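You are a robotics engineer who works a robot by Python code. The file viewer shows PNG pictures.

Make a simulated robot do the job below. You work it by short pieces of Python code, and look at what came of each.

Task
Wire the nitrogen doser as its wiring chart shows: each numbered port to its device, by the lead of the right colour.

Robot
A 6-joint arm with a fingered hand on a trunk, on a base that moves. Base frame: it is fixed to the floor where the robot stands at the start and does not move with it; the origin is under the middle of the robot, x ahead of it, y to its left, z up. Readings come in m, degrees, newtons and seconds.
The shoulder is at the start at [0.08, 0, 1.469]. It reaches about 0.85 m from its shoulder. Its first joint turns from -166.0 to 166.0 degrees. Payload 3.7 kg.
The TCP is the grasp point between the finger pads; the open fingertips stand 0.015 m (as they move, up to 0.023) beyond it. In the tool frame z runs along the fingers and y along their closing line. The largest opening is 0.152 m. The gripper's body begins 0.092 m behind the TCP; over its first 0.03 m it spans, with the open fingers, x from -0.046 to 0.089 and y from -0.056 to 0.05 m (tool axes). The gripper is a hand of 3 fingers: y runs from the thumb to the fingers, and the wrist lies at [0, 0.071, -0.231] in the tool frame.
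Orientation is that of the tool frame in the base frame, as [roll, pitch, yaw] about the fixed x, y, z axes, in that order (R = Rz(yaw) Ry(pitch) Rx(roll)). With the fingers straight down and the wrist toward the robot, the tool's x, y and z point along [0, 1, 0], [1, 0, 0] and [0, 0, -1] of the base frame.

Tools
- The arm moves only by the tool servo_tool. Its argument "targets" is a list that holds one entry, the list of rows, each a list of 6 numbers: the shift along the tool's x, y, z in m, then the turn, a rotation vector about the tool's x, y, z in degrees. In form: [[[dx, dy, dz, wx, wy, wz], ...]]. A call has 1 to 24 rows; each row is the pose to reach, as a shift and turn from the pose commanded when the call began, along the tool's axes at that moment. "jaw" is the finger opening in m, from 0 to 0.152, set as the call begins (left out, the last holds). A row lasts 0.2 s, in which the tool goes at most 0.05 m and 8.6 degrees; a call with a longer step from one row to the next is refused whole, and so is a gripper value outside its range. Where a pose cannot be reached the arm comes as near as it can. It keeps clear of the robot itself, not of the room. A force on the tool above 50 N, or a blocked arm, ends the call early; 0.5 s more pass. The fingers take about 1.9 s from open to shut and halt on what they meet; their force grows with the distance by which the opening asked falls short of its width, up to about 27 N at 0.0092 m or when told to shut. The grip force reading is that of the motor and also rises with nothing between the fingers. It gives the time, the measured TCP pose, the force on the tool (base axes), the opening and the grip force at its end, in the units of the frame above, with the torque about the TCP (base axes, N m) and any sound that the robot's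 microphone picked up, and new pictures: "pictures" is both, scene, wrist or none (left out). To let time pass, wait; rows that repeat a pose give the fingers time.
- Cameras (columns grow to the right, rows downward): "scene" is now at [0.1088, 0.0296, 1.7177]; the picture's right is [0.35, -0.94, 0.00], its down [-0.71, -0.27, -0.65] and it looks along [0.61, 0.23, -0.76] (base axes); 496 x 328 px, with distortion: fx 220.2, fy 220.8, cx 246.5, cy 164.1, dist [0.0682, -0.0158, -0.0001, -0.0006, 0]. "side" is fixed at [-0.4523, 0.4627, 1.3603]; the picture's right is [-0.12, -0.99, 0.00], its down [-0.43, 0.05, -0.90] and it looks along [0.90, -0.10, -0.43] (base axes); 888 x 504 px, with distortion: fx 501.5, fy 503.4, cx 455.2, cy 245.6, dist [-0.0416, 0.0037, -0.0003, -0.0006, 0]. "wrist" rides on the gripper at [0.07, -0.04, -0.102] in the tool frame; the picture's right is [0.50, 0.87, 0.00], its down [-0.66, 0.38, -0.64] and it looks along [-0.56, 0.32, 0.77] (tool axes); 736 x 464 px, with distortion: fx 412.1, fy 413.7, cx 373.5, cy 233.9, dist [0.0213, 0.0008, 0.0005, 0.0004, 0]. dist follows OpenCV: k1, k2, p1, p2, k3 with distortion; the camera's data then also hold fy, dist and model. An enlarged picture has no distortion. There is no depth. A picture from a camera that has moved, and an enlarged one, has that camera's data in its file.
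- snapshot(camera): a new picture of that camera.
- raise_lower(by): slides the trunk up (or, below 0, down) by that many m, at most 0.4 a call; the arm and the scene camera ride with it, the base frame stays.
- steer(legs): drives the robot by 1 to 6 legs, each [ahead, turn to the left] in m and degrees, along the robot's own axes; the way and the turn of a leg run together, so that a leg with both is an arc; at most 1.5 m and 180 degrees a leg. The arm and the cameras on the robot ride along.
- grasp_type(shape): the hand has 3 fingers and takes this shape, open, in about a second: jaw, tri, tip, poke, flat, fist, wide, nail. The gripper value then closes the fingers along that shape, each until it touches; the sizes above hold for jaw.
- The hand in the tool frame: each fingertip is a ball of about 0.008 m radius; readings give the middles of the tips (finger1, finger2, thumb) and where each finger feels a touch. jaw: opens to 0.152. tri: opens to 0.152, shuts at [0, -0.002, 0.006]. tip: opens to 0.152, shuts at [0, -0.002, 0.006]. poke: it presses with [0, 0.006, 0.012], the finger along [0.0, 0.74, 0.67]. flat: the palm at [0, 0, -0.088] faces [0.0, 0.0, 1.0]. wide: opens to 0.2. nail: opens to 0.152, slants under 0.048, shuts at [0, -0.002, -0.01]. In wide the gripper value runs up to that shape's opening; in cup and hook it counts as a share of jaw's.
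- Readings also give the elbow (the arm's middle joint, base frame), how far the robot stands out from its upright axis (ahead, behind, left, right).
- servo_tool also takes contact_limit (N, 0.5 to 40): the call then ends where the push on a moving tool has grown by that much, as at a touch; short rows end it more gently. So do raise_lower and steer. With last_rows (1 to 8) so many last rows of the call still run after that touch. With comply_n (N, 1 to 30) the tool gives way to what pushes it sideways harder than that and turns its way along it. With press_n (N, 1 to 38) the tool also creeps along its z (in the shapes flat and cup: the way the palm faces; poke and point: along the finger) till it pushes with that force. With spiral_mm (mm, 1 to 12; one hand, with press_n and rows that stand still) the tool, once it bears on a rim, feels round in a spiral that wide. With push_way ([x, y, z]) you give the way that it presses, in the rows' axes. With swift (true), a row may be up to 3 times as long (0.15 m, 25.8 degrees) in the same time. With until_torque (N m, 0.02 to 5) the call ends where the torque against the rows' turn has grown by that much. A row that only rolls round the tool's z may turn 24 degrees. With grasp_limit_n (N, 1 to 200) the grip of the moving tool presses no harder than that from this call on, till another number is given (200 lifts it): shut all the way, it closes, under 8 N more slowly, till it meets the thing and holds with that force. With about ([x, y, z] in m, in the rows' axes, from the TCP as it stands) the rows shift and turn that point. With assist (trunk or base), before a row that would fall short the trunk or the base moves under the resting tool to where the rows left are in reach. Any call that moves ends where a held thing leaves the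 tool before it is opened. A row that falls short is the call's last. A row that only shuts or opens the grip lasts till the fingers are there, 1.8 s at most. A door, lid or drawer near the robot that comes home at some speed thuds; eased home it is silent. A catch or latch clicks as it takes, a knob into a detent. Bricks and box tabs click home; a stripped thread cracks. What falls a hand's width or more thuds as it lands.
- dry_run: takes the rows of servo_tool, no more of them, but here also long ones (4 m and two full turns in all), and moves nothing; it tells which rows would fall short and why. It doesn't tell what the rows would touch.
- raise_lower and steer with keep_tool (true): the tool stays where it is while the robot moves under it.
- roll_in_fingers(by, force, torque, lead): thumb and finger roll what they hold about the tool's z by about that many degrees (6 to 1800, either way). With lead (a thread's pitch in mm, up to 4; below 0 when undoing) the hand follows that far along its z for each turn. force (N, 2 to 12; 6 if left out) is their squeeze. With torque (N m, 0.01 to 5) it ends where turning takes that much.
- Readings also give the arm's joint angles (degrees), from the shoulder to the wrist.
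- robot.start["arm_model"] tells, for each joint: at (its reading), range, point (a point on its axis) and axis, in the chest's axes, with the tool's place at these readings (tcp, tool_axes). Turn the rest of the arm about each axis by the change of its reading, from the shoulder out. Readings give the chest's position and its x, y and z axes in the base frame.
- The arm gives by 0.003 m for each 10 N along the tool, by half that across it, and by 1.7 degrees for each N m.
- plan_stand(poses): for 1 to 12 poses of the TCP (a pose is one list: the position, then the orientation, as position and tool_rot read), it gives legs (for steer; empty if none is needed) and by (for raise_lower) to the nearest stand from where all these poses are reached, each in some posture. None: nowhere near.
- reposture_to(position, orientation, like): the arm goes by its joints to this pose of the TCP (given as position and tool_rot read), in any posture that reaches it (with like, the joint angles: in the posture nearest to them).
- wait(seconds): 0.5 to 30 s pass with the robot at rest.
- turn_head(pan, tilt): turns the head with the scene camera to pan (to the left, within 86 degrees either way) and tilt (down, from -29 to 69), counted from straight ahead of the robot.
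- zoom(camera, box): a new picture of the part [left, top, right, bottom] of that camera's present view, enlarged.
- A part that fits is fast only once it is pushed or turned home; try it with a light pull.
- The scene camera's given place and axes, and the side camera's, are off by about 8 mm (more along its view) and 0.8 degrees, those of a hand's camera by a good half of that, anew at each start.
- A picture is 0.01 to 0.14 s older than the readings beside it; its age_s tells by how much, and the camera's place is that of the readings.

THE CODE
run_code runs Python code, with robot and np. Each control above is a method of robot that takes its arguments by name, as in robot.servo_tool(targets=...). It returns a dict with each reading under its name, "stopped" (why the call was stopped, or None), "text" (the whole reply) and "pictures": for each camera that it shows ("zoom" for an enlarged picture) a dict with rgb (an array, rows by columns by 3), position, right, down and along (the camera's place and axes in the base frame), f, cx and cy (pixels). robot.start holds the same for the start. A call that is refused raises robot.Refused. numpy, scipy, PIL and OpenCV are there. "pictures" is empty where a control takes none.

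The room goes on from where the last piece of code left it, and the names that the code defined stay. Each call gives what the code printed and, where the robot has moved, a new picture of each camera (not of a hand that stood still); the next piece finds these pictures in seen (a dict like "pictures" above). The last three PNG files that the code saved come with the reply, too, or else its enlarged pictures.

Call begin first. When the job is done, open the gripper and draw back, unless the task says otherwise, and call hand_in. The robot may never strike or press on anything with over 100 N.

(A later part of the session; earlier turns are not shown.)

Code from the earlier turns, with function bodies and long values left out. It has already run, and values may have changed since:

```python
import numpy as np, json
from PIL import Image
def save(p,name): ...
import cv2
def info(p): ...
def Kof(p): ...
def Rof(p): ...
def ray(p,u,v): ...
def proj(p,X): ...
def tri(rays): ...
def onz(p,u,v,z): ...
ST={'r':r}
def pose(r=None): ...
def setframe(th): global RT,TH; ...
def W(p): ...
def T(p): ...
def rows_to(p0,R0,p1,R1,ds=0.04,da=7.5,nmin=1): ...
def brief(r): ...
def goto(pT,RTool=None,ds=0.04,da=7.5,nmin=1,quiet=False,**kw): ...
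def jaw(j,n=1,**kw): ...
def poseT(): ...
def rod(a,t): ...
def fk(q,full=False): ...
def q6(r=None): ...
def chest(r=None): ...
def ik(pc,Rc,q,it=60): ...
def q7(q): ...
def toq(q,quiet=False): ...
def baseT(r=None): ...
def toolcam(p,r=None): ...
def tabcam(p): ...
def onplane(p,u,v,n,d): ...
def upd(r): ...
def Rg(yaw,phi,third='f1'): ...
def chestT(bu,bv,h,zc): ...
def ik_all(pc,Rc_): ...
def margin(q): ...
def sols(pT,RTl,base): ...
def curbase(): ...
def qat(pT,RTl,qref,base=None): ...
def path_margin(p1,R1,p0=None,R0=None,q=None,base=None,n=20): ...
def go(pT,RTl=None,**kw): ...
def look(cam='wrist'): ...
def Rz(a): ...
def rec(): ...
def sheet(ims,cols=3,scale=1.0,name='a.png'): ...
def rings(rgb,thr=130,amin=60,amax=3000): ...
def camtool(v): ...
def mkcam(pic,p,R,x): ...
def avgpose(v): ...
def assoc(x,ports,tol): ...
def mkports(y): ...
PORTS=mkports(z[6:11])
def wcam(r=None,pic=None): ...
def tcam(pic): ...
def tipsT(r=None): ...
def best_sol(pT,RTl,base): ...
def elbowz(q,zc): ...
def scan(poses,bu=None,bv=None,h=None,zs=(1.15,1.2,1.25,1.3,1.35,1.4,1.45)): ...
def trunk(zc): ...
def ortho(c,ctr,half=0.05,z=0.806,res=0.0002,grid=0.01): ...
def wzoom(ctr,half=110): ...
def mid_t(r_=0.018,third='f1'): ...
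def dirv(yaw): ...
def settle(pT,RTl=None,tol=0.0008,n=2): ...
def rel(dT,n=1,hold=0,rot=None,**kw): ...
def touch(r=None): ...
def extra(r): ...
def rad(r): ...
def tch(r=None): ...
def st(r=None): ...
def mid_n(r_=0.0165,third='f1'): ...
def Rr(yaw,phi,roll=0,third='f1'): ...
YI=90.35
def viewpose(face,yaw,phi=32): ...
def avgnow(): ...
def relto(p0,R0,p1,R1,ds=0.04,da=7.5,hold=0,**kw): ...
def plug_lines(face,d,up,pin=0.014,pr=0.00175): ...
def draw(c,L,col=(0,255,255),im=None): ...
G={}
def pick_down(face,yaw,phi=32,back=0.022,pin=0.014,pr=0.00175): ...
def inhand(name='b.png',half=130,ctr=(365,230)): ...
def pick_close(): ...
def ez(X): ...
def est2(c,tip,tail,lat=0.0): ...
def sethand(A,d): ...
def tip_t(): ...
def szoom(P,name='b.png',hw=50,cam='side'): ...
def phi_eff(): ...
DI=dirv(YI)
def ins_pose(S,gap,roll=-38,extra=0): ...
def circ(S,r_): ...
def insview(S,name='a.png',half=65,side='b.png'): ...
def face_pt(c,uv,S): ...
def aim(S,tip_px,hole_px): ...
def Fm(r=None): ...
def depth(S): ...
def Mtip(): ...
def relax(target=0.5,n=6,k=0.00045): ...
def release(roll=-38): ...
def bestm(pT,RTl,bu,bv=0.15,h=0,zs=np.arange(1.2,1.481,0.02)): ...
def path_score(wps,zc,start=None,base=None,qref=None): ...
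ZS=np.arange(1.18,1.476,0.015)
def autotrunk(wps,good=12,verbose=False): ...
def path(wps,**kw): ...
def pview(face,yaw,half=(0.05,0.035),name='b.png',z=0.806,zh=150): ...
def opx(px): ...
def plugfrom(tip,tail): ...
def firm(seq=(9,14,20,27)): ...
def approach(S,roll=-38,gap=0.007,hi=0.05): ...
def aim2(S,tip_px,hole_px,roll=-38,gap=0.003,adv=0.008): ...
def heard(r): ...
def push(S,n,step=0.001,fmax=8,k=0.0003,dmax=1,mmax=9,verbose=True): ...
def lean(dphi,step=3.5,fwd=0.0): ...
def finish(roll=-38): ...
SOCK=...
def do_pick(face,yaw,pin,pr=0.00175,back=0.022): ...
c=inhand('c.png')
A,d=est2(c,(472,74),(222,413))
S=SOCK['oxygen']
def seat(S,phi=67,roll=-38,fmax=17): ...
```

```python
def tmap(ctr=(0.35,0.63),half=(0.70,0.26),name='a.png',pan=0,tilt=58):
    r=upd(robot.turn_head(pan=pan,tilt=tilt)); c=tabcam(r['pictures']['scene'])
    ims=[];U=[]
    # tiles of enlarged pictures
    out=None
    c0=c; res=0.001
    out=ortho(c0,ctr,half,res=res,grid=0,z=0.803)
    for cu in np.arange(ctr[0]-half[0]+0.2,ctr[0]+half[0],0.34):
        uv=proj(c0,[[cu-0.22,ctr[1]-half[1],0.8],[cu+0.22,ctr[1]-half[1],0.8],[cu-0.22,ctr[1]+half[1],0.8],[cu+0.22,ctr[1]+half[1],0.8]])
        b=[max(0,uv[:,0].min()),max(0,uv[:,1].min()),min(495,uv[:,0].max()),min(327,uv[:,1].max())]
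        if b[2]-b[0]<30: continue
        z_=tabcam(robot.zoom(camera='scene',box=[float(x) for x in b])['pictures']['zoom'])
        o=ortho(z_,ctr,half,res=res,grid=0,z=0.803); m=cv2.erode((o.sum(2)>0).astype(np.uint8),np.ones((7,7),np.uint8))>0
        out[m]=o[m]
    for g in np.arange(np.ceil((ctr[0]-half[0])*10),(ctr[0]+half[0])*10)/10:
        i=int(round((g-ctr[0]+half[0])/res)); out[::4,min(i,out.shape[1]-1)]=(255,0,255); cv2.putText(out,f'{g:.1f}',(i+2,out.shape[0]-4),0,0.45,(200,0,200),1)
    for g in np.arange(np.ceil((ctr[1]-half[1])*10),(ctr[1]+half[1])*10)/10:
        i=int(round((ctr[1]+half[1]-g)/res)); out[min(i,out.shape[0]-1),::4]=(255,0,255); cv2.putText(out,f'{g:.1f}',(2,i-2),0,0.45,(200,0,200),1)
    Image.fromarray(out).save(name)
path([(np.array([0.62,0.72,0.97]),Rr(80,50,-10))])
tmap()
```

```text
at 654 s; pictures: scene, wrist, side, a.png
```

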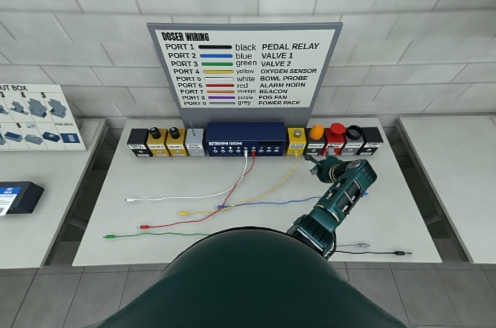

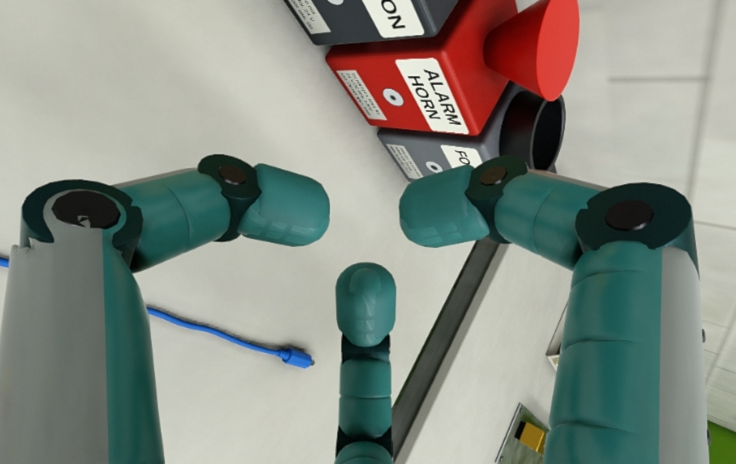

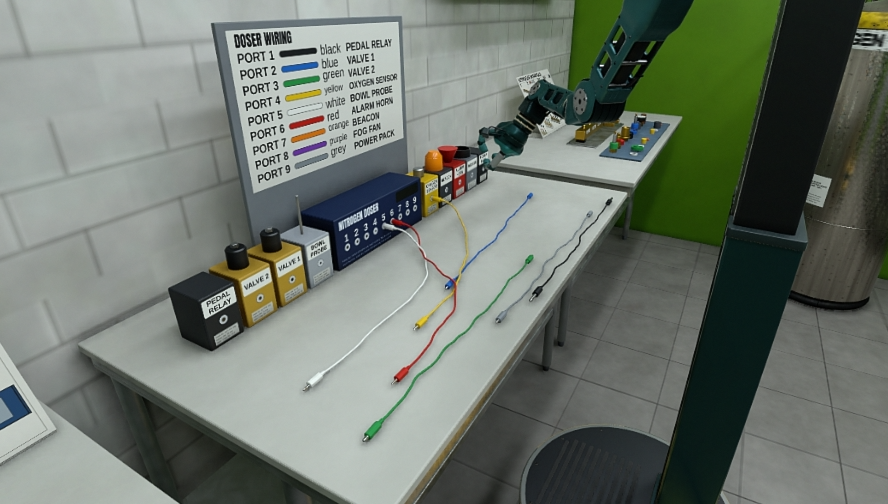

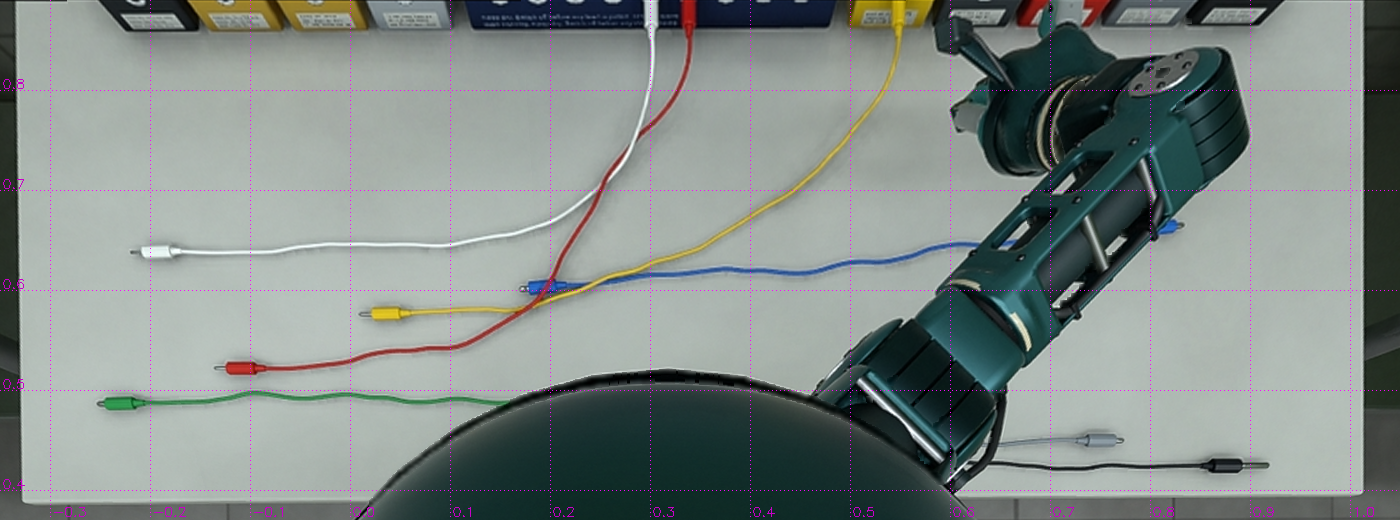

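```python
def hover(ctr,pdir,h=0.06,third='f1'):
    R=Rg(pdir,12,third); return np.array([ctr[0],ctr[1],0.8135+h])-0.0165*dirv(pdir)-R@mid_n(0.023,third),R
def cage_drag(ctr,pdir,dist,dyaw=0,third='f1',side=0.0):
    p0,R0=avgnow(); p,R=hover(ctr,pdir,0.012,third); pe=p-[0,0,0.012]+dist*dirv(pdir)+side*dirv(pdir+90); Re=Rz(dyaw)@R
    z0=curbase()[0][2]; s=autotrunk([(p,R),(p-[0,0,0.012],R),(pe,Re)],good=4)
    if abs(curbase()[0][2]-z0)>0.005: look(); p0,R0=avgnow()
    if s<1: raise RuntimeError('unreachable')
    relto(p0,R0,p,R,hold=1)
    r=rel([0,0,-0.012],n=6,contact_limit=2); st()
    if r['stopped']: raise RuntimeError('touch')
    r=jaw(0.018,n=3,grasp_limit_n=4)
    n=int(max(np.hypot(dist,side)/0.006,abs(dyaw)/4))+1
    r=rel(pe-(p-[0,0,0.012]),n=min(n,24),rot=[0,0,dyaw],contact_limit=4); st()
    zp=wzoom((365,230),160); save(zp,'a.png')
    r=jaw(0.028,n=2); r=rel([0,0,0.04],n=2)
ctr=(-0.110,0.516)
r=jaw(0.03)
path([(np.array([0.3,0.66,0.96]),Rg(90,40)),(np.array([-0.05,0.55,0.93]),Rg(90,20)),hover((ctr[0]-0.03,ctr[1]+0.02),90)])
cz=pview([ctr[0]-0.012,ctr[1],0],180,zh=170)
```

```text
at 662 s; pictures: scene, wrist, side, b.png
```

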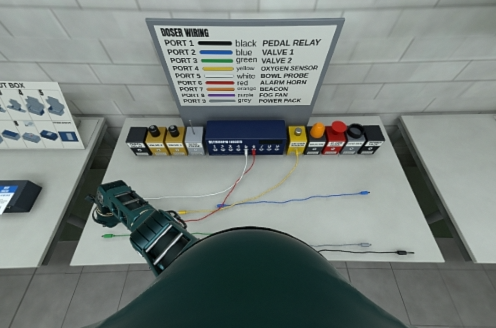

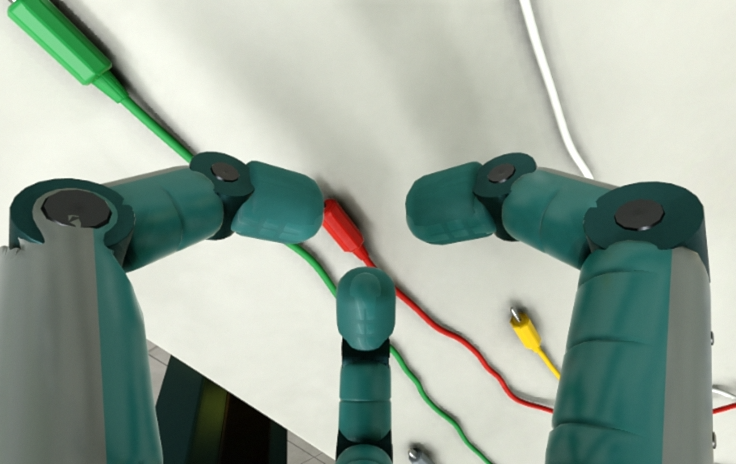

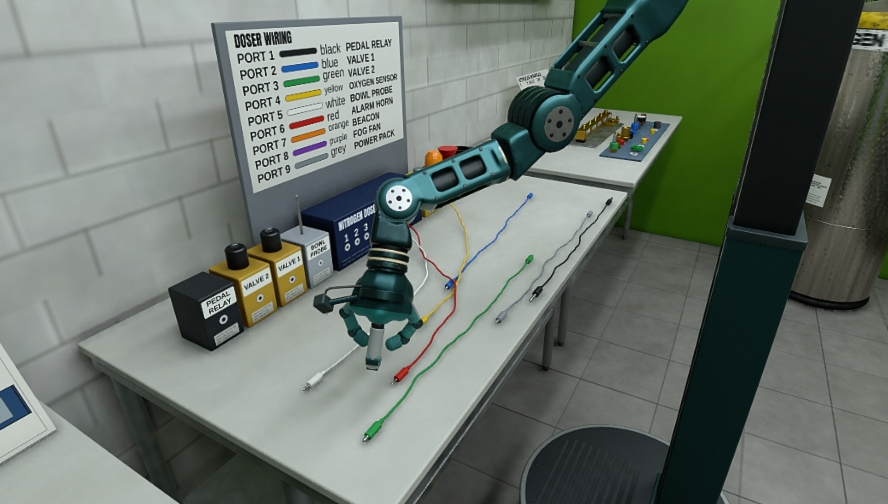

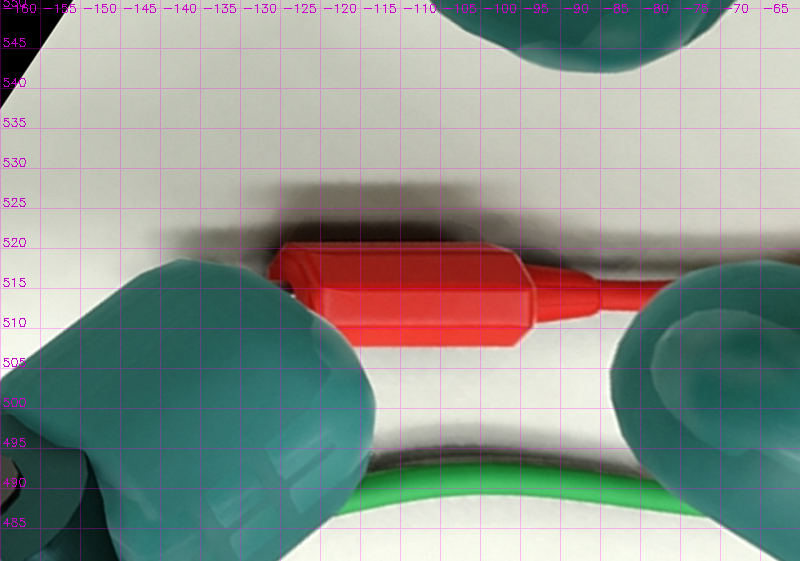

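```python
cage_drag((-0.1105,0.5142),90,0.052,dyaw=-10)
face=np.array([-0.118,0.568,0]); yaw=170
path([(np.array([-0.11,0.55,0.87]),Rg(130,25)),viewpose(face,yaw)])
cz=pview(face,yaw)
```

```text
p=[-111.2  511.8  806.4] F=[ 0.2 -0.3  0. ] w=0.0295 gf=0.1 rad=[[23.1, 22.9, 23.3], [-10.3, -9.2, -10.3]] tipsz=[821.4 813.1 813.8] touch=None  []
p=[-110.4  561.5  805.3] F=[ 0.3  0.6 -0.1] w=0.0181 gf=0.1 rad=[[18.2, 17.4, 17.3], [-10.2, -10.2, -10.1]] tipsz=[819.  813.6 813.4] touch=None  []
at 678 s; pictures: scene, wrist, side, a.png, b.png
```

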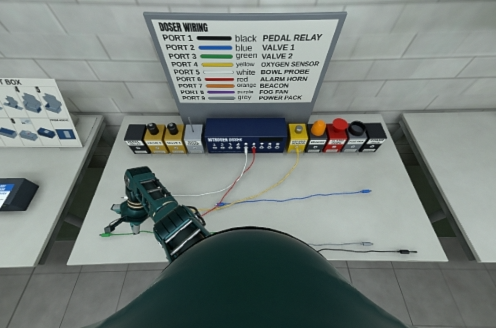

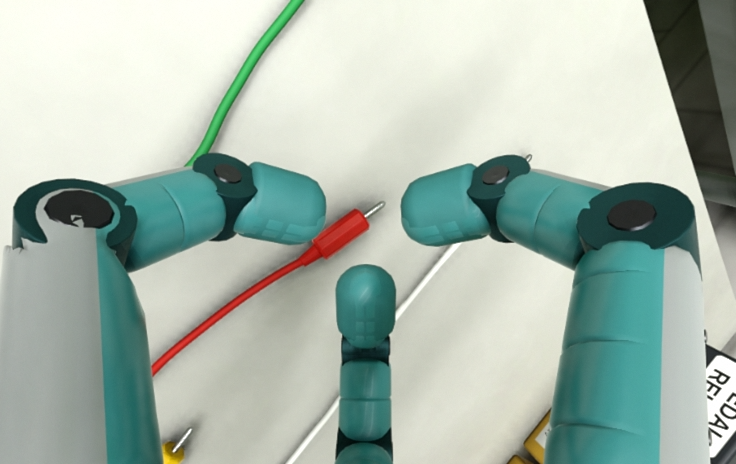

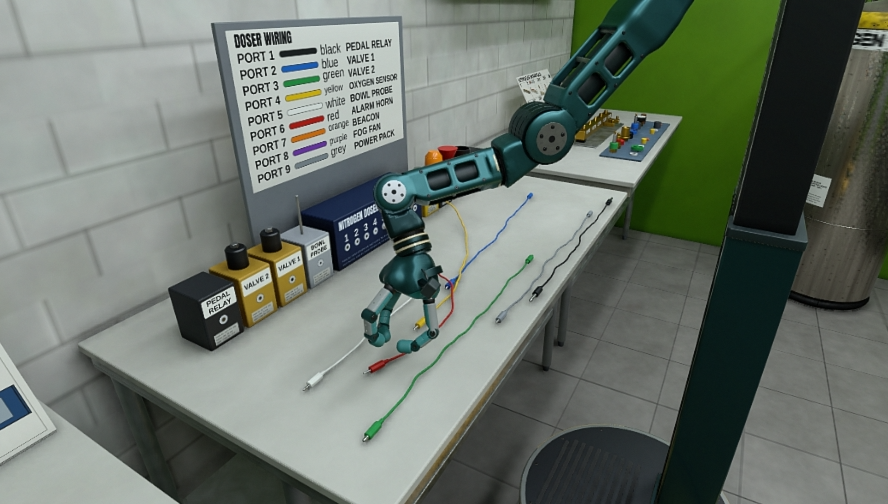

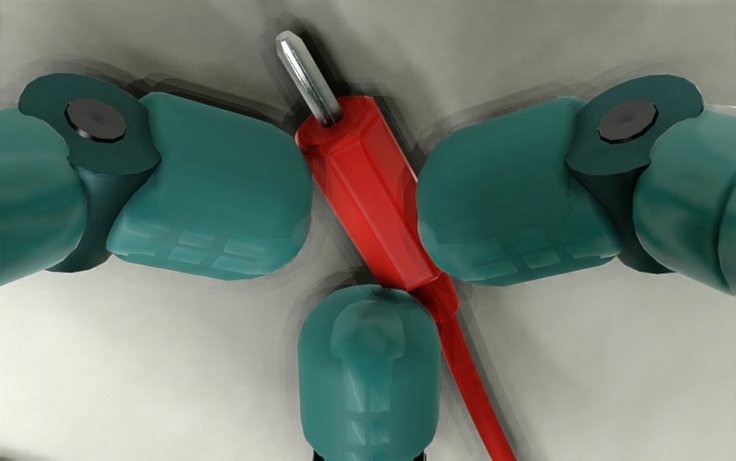

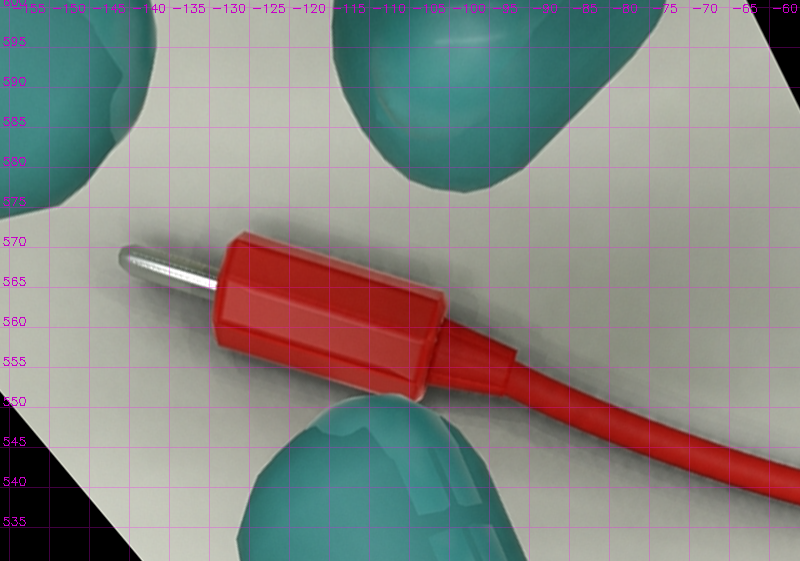

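```python
face,yaw,pin=plugfrom((120,256),(511,373))
do_pick(face,yaw,0.0135)
p,R=poseT()
path([(p+[0.02,0,0.04],R),(np.array([0.02,0.56,0.93]),Rg(135,48))],ds=0.02,da=5); st()
path([(np.array([0.20,0.57,0.98]),Rg(105,55)),(np.array([0.42,0.58,0.98]),Rg(80,55))],ds=0.025,da=5); st()
c=inhand('c.png')
```

```text
face [-0.1287  0.5652  0.    ] yaw 163.34109543043672 pin 0.013016235160975956
p=[-118.3  562.3  806.5] F=[ 0.1 -0.5  2.5] w=0.0275 gf=0.0 rad=[[21.2, 21.0, 21.6], [-10.3, -9.8, -10.3]] tipsz=[826.4 809.7 809.4] touch=[None, [-81.8, 591.9, 799.0], [-102.9, 518.4, 800.0]]  []
planned face [-0.1287  0.5652] centred face [-0.1283  0.5651] tips z [0.8264 0.8097 0.8094]
p=[-117.8  563.9  805.2] F=[0.7 0.5 4.1] w=0.0129 gf=4.6 rad=[[10.1, 14.3, 14.3], [-12.1, -10.0, -9.5]] tipsz=[820.8 810.  809.4] touch=[[-119.0, 562.5, 811.3], [-106.7, 565.5, 804.6], [-109.9, 554.8, 805.2]]  []
p=[-120.1  562.8  819.7] F=[-0.2  0.1 -0.6] w=0.0125 gf=3.4 rad=[[11.5, 15.1, 14.3], [-11.6, -10.8, -9.5]] tipsz=[835.6 824.9 824. ] touch=[[-123.3, 564.2, 824.6], [-108.6, 566.0, 820.2], [-111.7, 553.5, 821.5]]  []
p=[-120.1  562.8  819.6] F=[ 0.  -0.2  0. ] w=0.0103 gf=19.5 rad=[[7.9, 14.2, 14.5], [-11.7, -11.2, -11.8]] tipsz=[833.7 825.6 826. ] touch=[[-119.1, 563.2, 826.4], [-108.9, 565.6, 821.9], [-111.8, 554.4, 821.9]]  []
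p=[ 19.2 559.1 929.3] F=[ 0.5 -0.2 -0.5] w=0.0099 gf=19.7 rad=[[7.9, 14.2, 14.5], [-11.7, -11.2, -11.8]] tipsz=[943.  931.7 931.9] touch=[[20.5, 556.5, 935.9], [30.1, 556.6, 928.8], [21.6, 547.2, 928.7]]  []
p=[418.4 582.1 983.4] F=[-1.1  0.2  0.5] w=0.0101 gf=18.6 rad=[[7.9, 12.3, 14.5], [-11.7, -11.3, -11.8]] tipsz=[996.5 984.7 984.4] touch=[[417.5, 578.9, 989.9], [422.4, 571.7, 982.5], [411.7, 573.9, 983.0]]  []
at 704 s; pictures: scene, wrist, side, a.png, b.png, c.png
```

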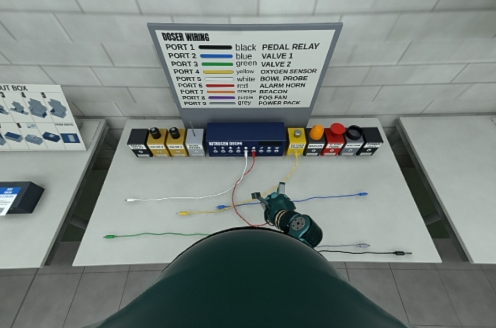

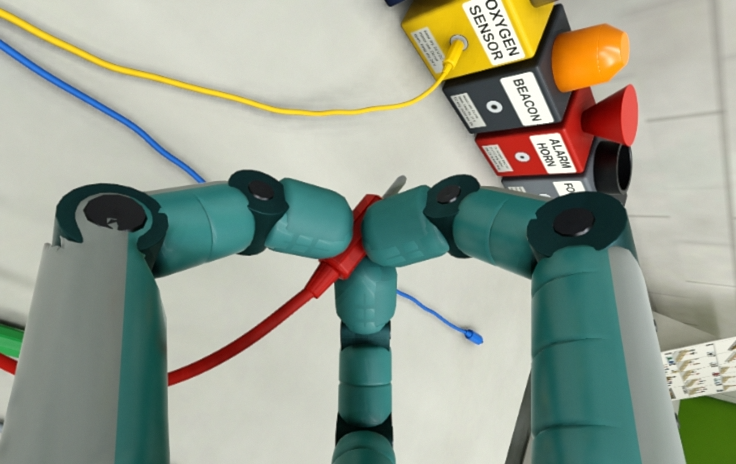

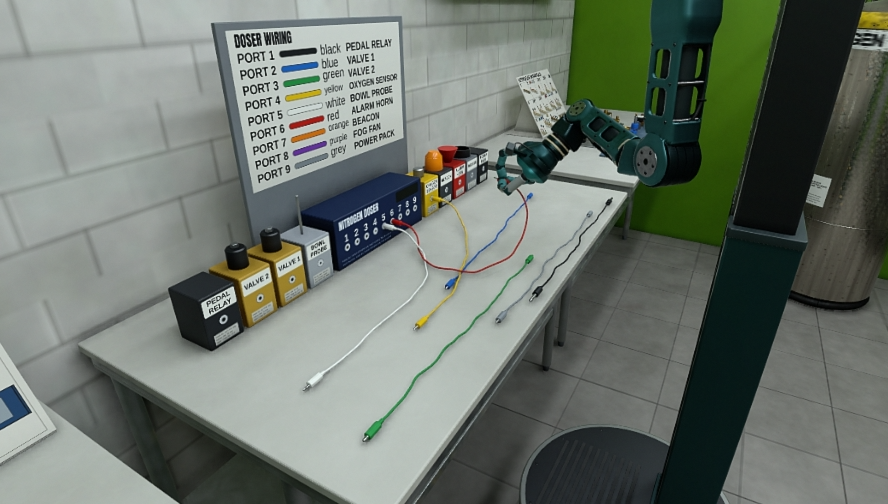

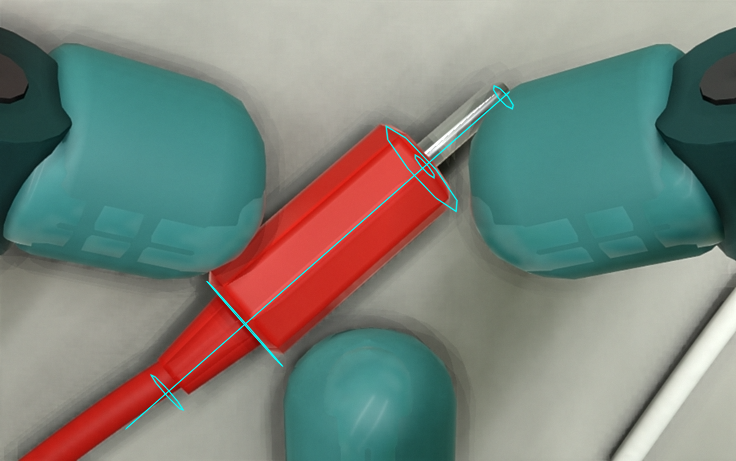

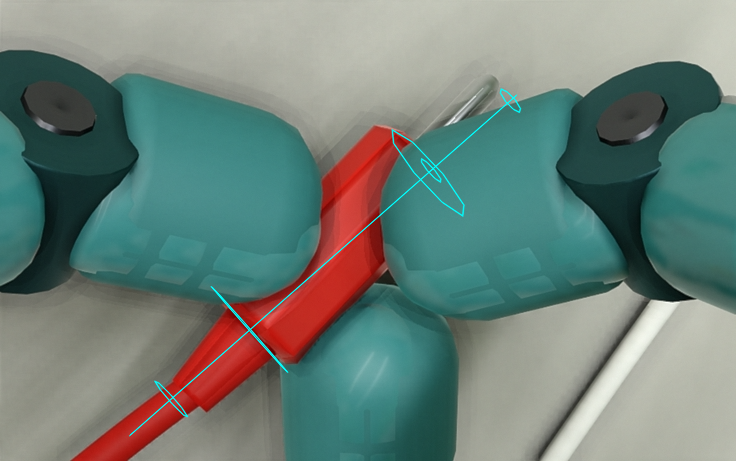

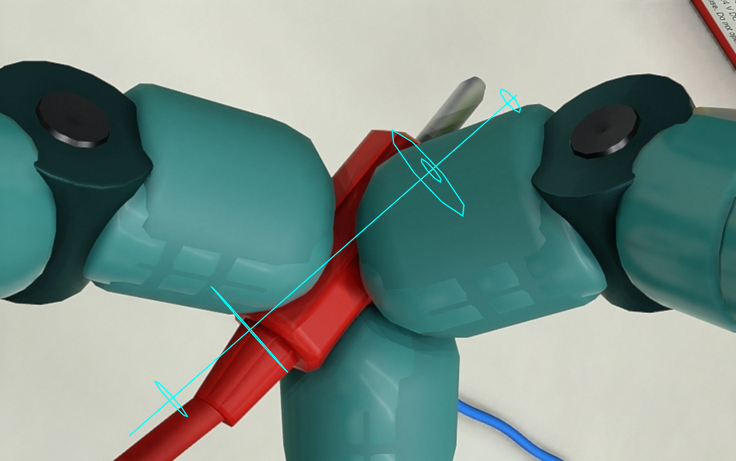

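```python
A,d=est2(c,(480,79),(212,412)); sethand(A,d)
r=look(); cw=wcam(); rg=rings(cw['rgb'],thr=110,amin=30); 
for x in rg: print(x.round(1),face_pt(cw,x[:2],PORTS[8]))
S=SOCK['horn']
p1,R=ins_pose(S,0.035); p2,_=ins_pose(S,0.007)
print([(z.round(2),round(path_score([(np.array([0.62,0.68,0.93]),Rr(85,52,-25)),(p1+[0,-0.01,0.03],R),(p2,R),(p2+0.02*DI,Rr(YI,68,-38))],z),1)) for z in ZS])
```

```text
tip [16.5982  0.     18.6411] tail [-17.5125   0.     -20.2689] len 51.74480950366677 phi 48.76031611245594
[521.4 156.5   9.   14.7] [0.7023 0.8563 0.8503]
[493.5 106.4  11.7  16.3] [0.6181 0.8558 0.8503]
[492.2  45.9   5.5   7.7] [0.5475 0.8554 0.8796]
[490.7   4.3   6.8   8.3] [0.5098 0.8552 0.8947]
[(np.float64(1.18), -21.4), (np.float64(1.19), -19.8), (np.float64(1.21), -18.0), (np.float64(1.22), -999), (np.float64(1.24), -999), (np.float64(1.25), -999), (np.float64(1.27), -999), (np.float64(1.28), -999), (np.float64(1.3), -999), (np.float64(1.31), -999), (np.float64(1.33), -999), (np.float64(1.34), -999), (np.float64(1.36), -999), (np.float64(1.37), -999), (np.float64(1.39), -999), (np.float64(1.4), -999), (np.float64(1.42), -999), (np.float64(1.43), -999), (np.float64(1.45), -999), (np.float64(1.46), -999)]
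at 705 s; pictures: scene, wrist, side
```

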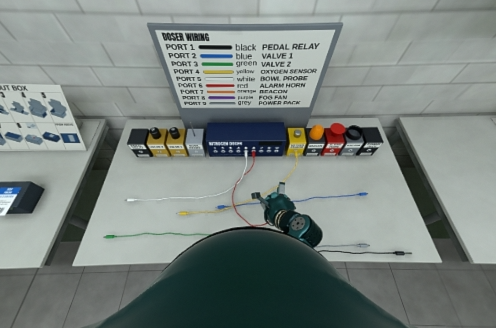

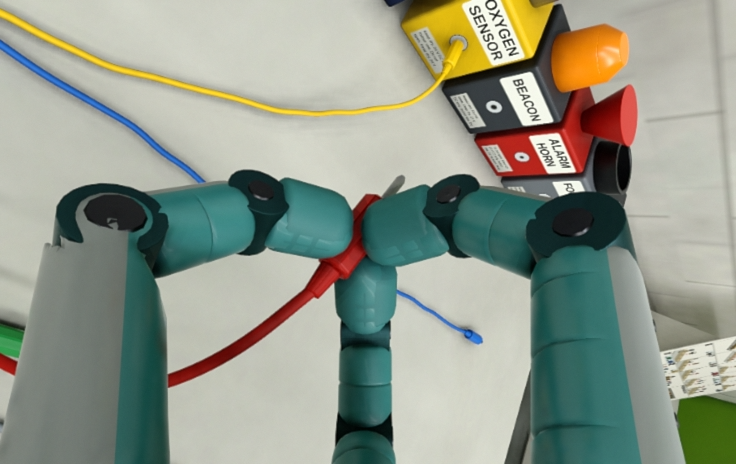

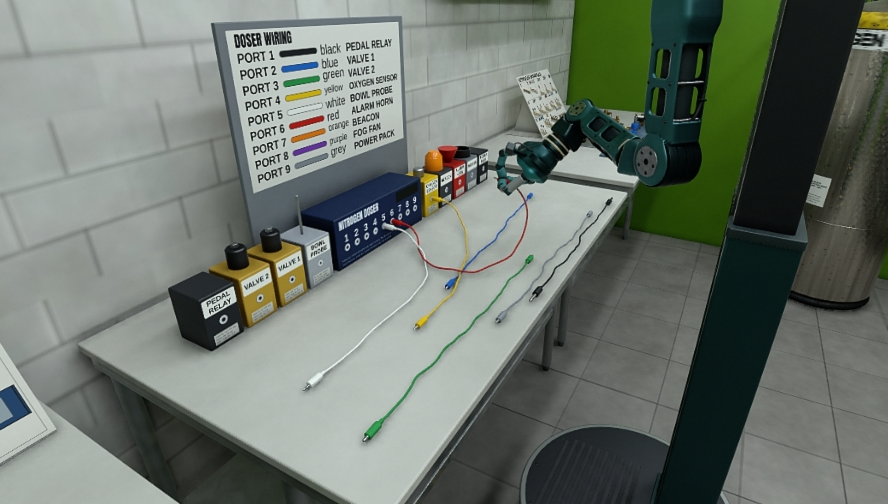

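```python
def base_ok(bu,bv,h,zc=None):
    zc=curbase()[0][2] if zc is None else zc
    p,R=poseT(); q=qat(p,R,q6(),chestT(bu,bv,h,zc))
    return -99 if q is None else min(margin(q),q[2]-15)
def shift_base(u1,v1=0.155,keep=True):
    u,v,h=baseT(); du,dv=u1-u,v1-v; L=np.hypot(du,dv); a=-np.degrees(np.arctan2(du,dv))
    if abs(a)>100: a-=180*np.sign(a); L=-L
    if keep:
        pts=[(u,v,h+(a-h)*s) for s in np.linspace(0,1,5)]+[(u+du*s,v+dv*s,a) for s in np.linspace(0,1,5)]+[(u1,v1,a*s) for s in np.linspace(0,1,5)]
        sc=[min(base_ok(*b,z) for b in pts) for z in ZS]; s0=min(base_ok(*b) for b in pts); i=int(np.argmax(sc))
        print('base path margin',round(s0,1),'best',ZS[i].round(2),round(sc[i],1))
        if s0<10:
            if sc[i]<4: raise RuntimeError('arm cannot keep the tool')
            trunk(ZS[i])
    r=upd(robot.steer(legs=[[0,float(a-h)],[float(L),0]],keep_tool=keep))
    if r['stopped']: print(r['stopped'])
    r=upd(robot.steer(legs=[[0,float(-baseT()[2])]],keep_tool=keep)); print(brief(r),np.round(baseT(),3))
path([(np.array([0.53,0.69,0.94]),Rr(85,52,-10))],ds=0.02,da=5)
shift_base(0.475)
c=inhand('c.png')
```

```text
base path margin 28.4 best 1.46 28.7
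t=738.2 T=[0.5292 0.6902 0.9401] F=[ 0.2 -0.3 -0.2] w=0.0098 gf=18.8 J=[14.7, 1.8, 0.0, 94.4, 29.8, -76.0, 29.9] [0.471 0.149 0.4  ]
at 738 s; pictures: scene, wrist, side, c.png
```

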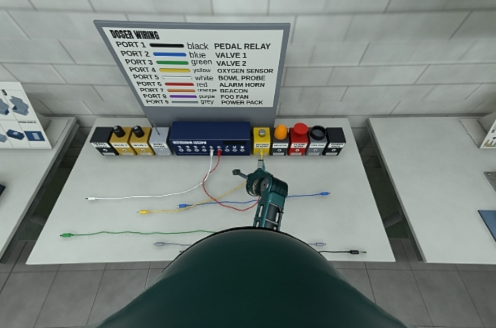

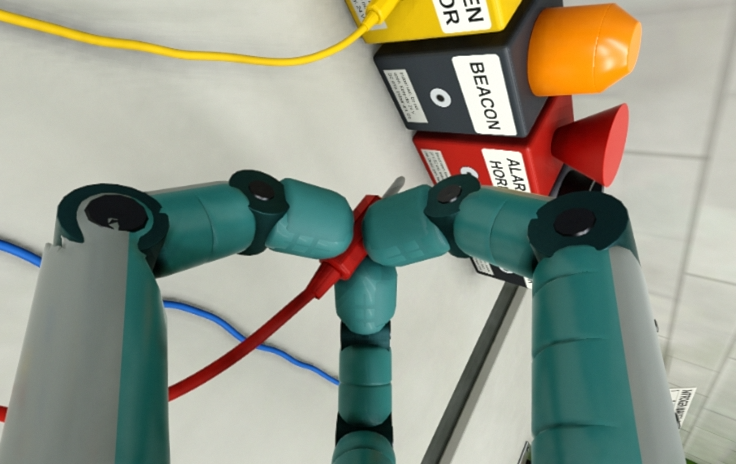

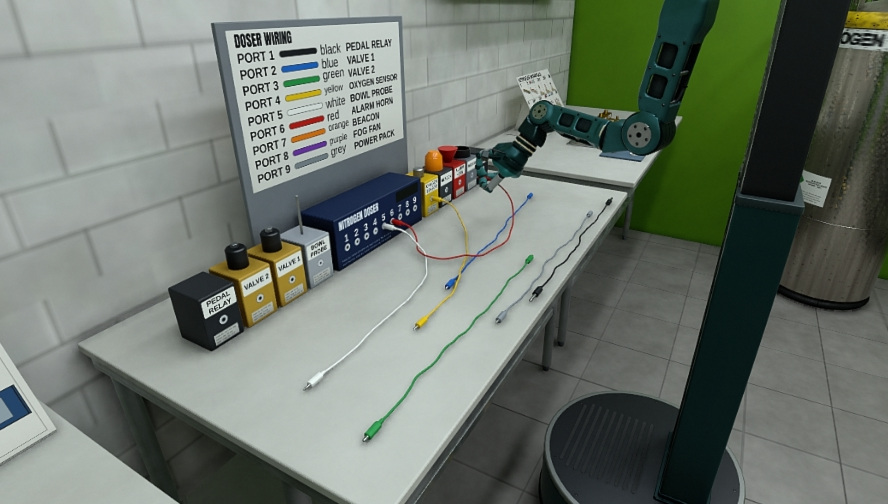

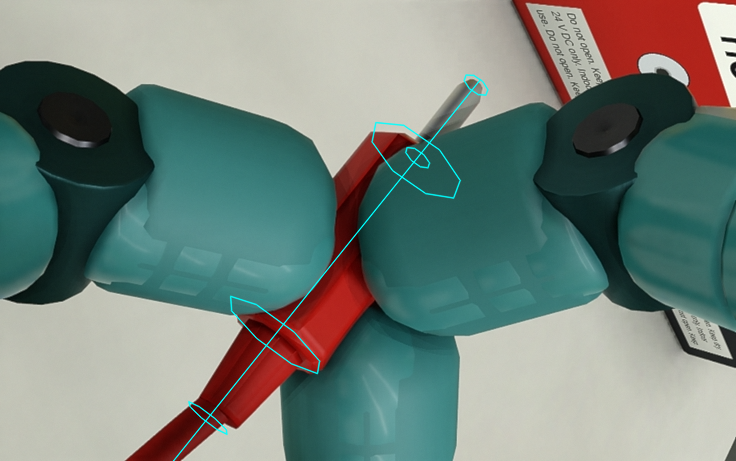

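```python
A,d=est2(c,(475,81),(216,413)); sethand(A,d)
SOCK['horn']=np.array([0.7023,0.8563,0.8495]); S=SOCK['horn']
path([(np.array([0.66,0.74,0.91]),Rr(88,50,-30))],ds=0.02,da=5)
approach(S,hi=0.03)
szoom(PORTS[5],'b.png',hw=74)
```

```text
tip [15.9162 -0.     18.7244] tail [-16.9334   0.     -20.6632] len 51.28821956843409 phi 50.17152327522145
p=[702.3 824.1 850.5] F=[-0.  -0.1  0. ] w=0.0098 gf=19.4 rad=[[8.8, 13.0, 12.9], [-11.2, -11.0, -11.2]] tipsz=[861.2 859.2 845.3] touch=[[698.4, 821.3, 855.7], [706.9, 813.2, 854.4], [698.7, 814.0, 847.6]]  []
tip-socket mm [ 0.5 -8.7  0.7]
at 748 s; pictures: scene, wrist, side, a.png, b.png
```

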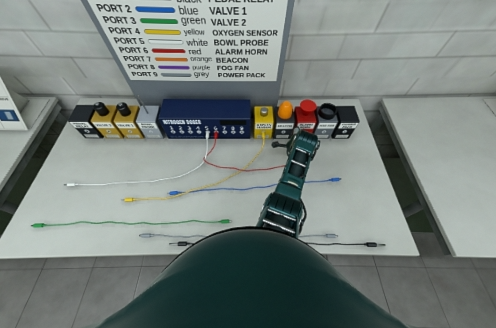

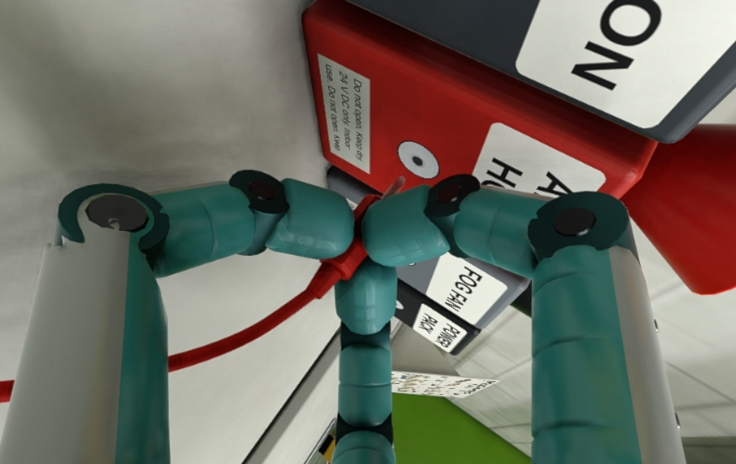

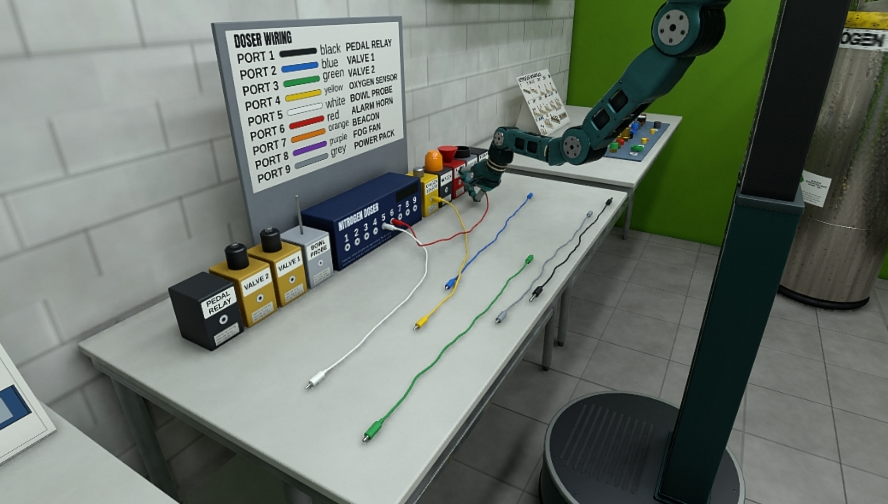

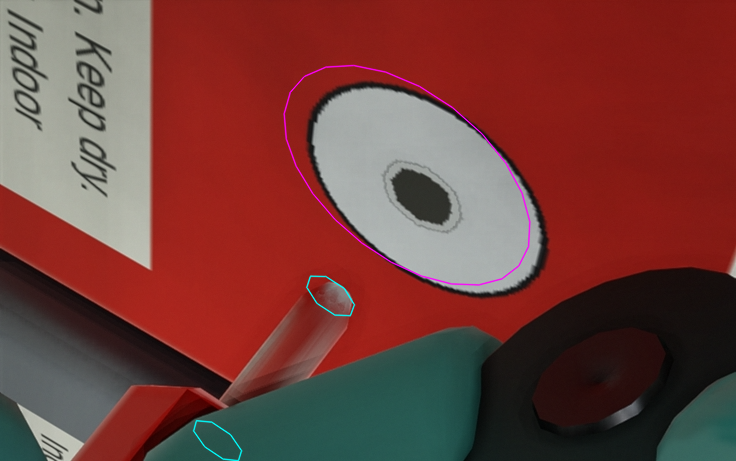

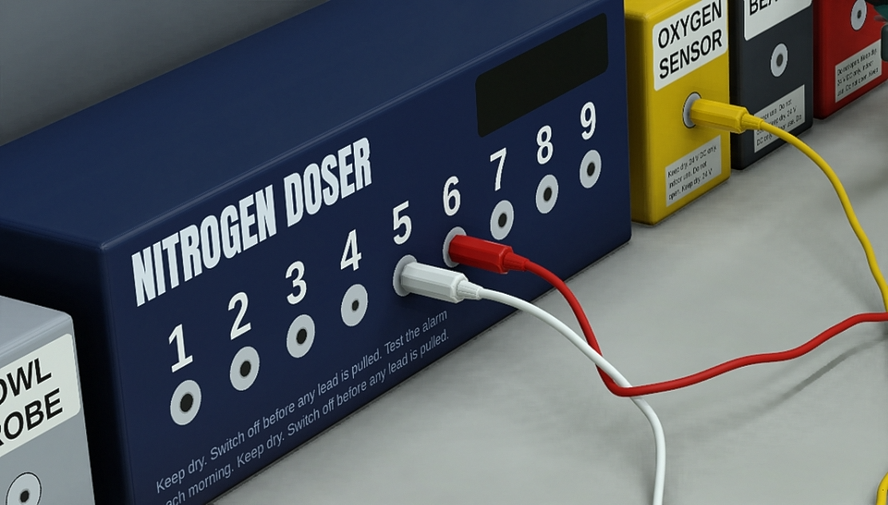

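```python
aim2(S,(338,289),(423,196))
```

```text
hole [703.  856.3 851. ] tip->hole [0.3 9.2 0.5] phi 49.8
F [ 0.5 -0.7 -0.7] depth 4.3
tip-socket mm [-0.8  4.   1.1]
at 754 s; pictures: scene, wrist, side, a.png
```

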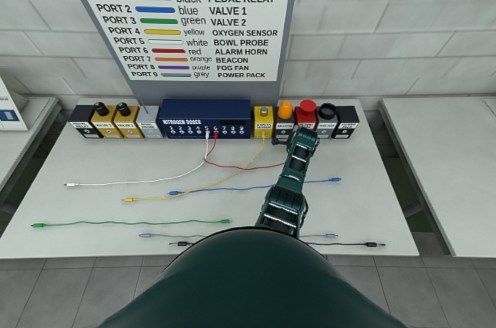

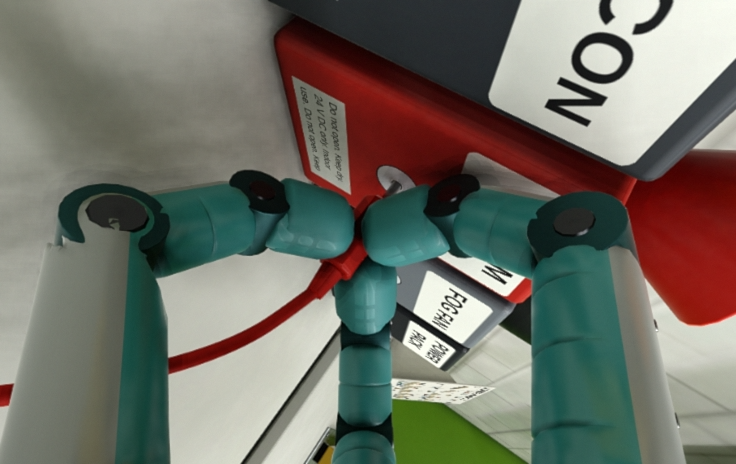

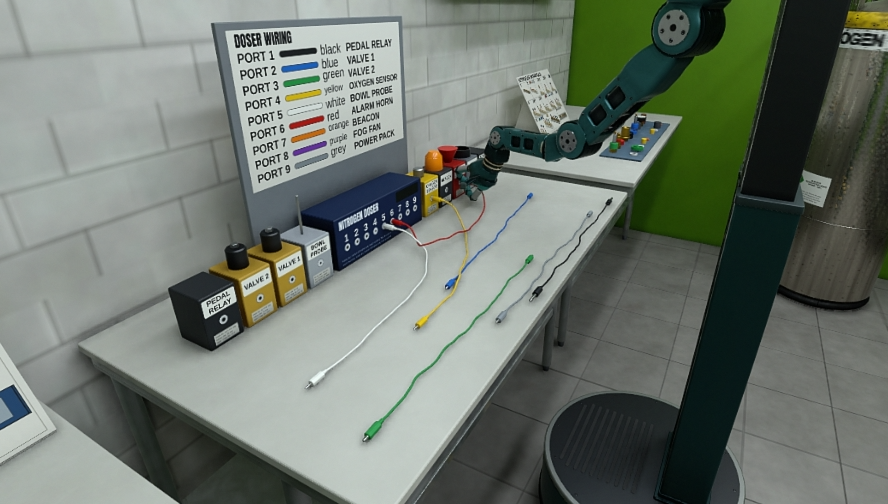

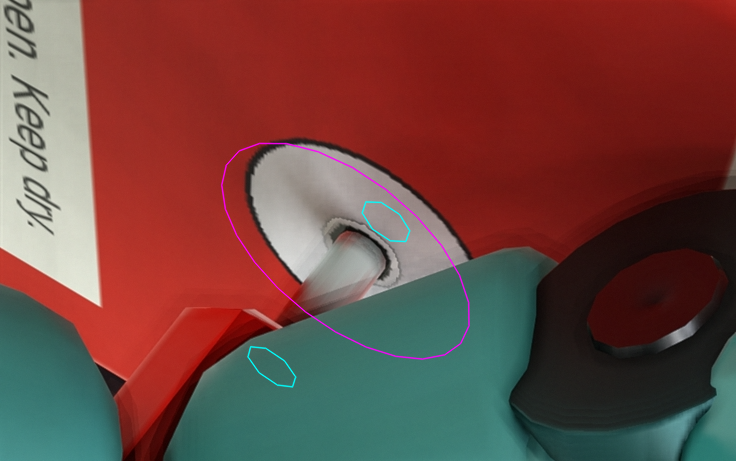

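```python
seat(S)
```

```text
d4.6 F[ 0.5 -2.2 -0.1] M0.01  | d5.0 F[ 0.  -2.2 -0.6] M0.03  | d5.2 F[-0.1 -2.7  0.3] M0.01  | d5.7 F[-0.1 -4.   0.4] M0.05  | d8.1 F[ 0.3 -3.   1.2] M0.04 
push -> depth
lean F[ 0.8 -0.8 -0.4]  | F[ 1.2 -2.7 -2.4]  | F[ 2.4 -2.9 -2.8]  | F[ 2.2 -1.4 -4.3]  | F[ 2.4 -2.5 -3. ]  phi 67.0
d9.7 F[ 1.7 -3.8 -2.9] M0.01  | d10.3 F[ 1.3 -3.8 -2.4] M0.04  | d10.2 F[ 0.8 -4.3 -2.4] M0.07  | d11.3 F[ 1.3 -6.3 -1.2] M0.07  | d11.4 F[ 0.  -6.6 -0.7] M0.03  | d12.8 F[ 0.3 -5.7 -0.5] M0.04  | d15.1 F[ 1.  -5.9 -0.4] M0.02  | d15.0 F[ 0.9 -6.  -0.3] M0.05  | d16.5 F[ 1.3 -5.6 -0.5] M0.02  | d18.8 F[ 0.6 -5.8 -0.9] M0.04  | d20.0 F[ 0.4 -4.5 -0.6] M0.04  | d20.5 F[ 1.3 -4.6 -0.3] M0.03 heard: snap
push -> heard
relaxed F [ 1.7  1.2 -0.6] M [-0.02  0.    0.03] d 20.1
p=[701.6 848.6 850.8] F=[ 0.9 -2.   0.3] w=0.0187 gf=0.1 rad=[[17.5, 17.4, 16.7], [-10.7, -10.1, -10.5]] tipsz=[867.4 857.5 838.9] touch=[[675.6, 857.0, 883.9], None, [667.8, 795.0, 801.3]]  []
p=[702.6 843.5 851.2] F=[0.  0.3 0.1] w=0.0202 gf=0.1 rad=[[18.5, 17.4, 17.5], [-10.3, -10.1, -9.7]] tipsz=[867.5 858.  838.3] touch=[None, None, [667.8, 790.0, 799.6]]  []
p=[695.  831.4 862.7] F=[ 0.7 -0.2 -0.7] w=0.026 gf=0.2 rad=[[21.2, 21.0, 21.7], [-9.8, -10.5, -9.6]] tipsz=[881.1 869.7 846.2] touch=None  []
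p=[683.5 821.1 895.7] F=[-0.3  0.5  0.4] w=0.026 gf=0.1 rad=[[21.2, 21.0, 21.7], [-9.8, -10.5, -9.6]] tipsz=[914.1 902.7 879.2] touch=None  []
at 801 s; pictures: scene, wrist, side, a.png
```

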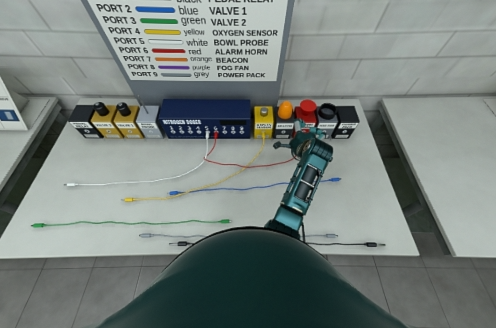

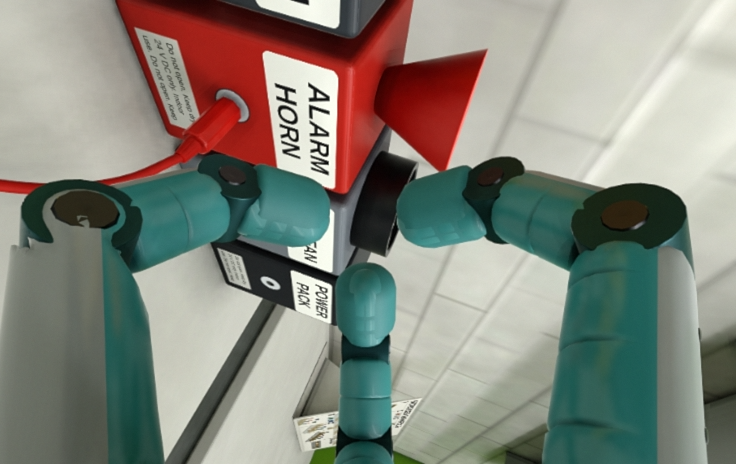

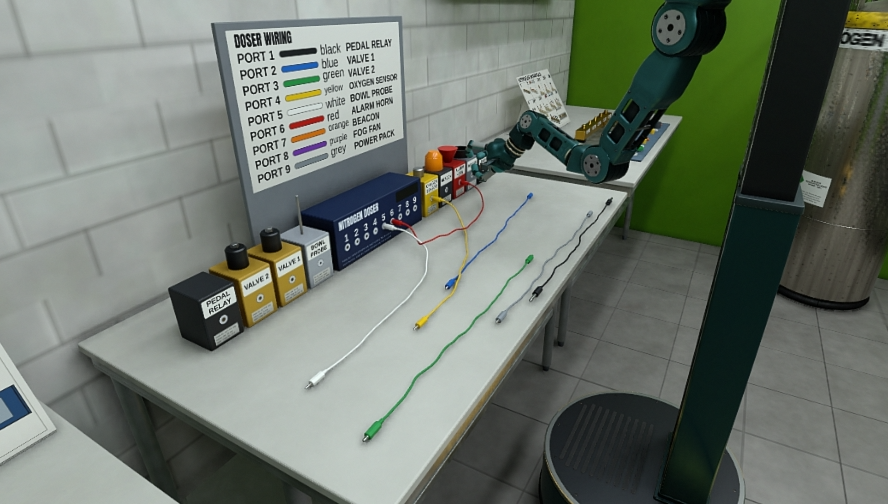

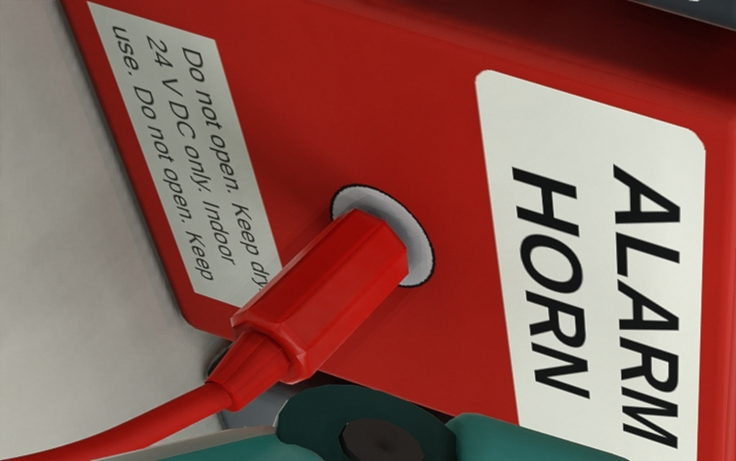

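```python
r=look(); cw=wcam(); zp=wzoom(proj(cw,S)[0],120); cz=wcam(pic=zp)
Image.fromarray(draw(cz,[circ(S,0.009)]+plug_lines(S,DI,[0,0,1],0.001))).save('c.png')
path([(np.array([0.80,0.70,0.97]),Rr(70,50,-10))])
szoom([0.66,0.87,0.86],'b.png',hw=45,cam='scene')
tmap()
```

```text
at 806 s; pictures: scene, wrist, side, c.png, b.png, a.png
```

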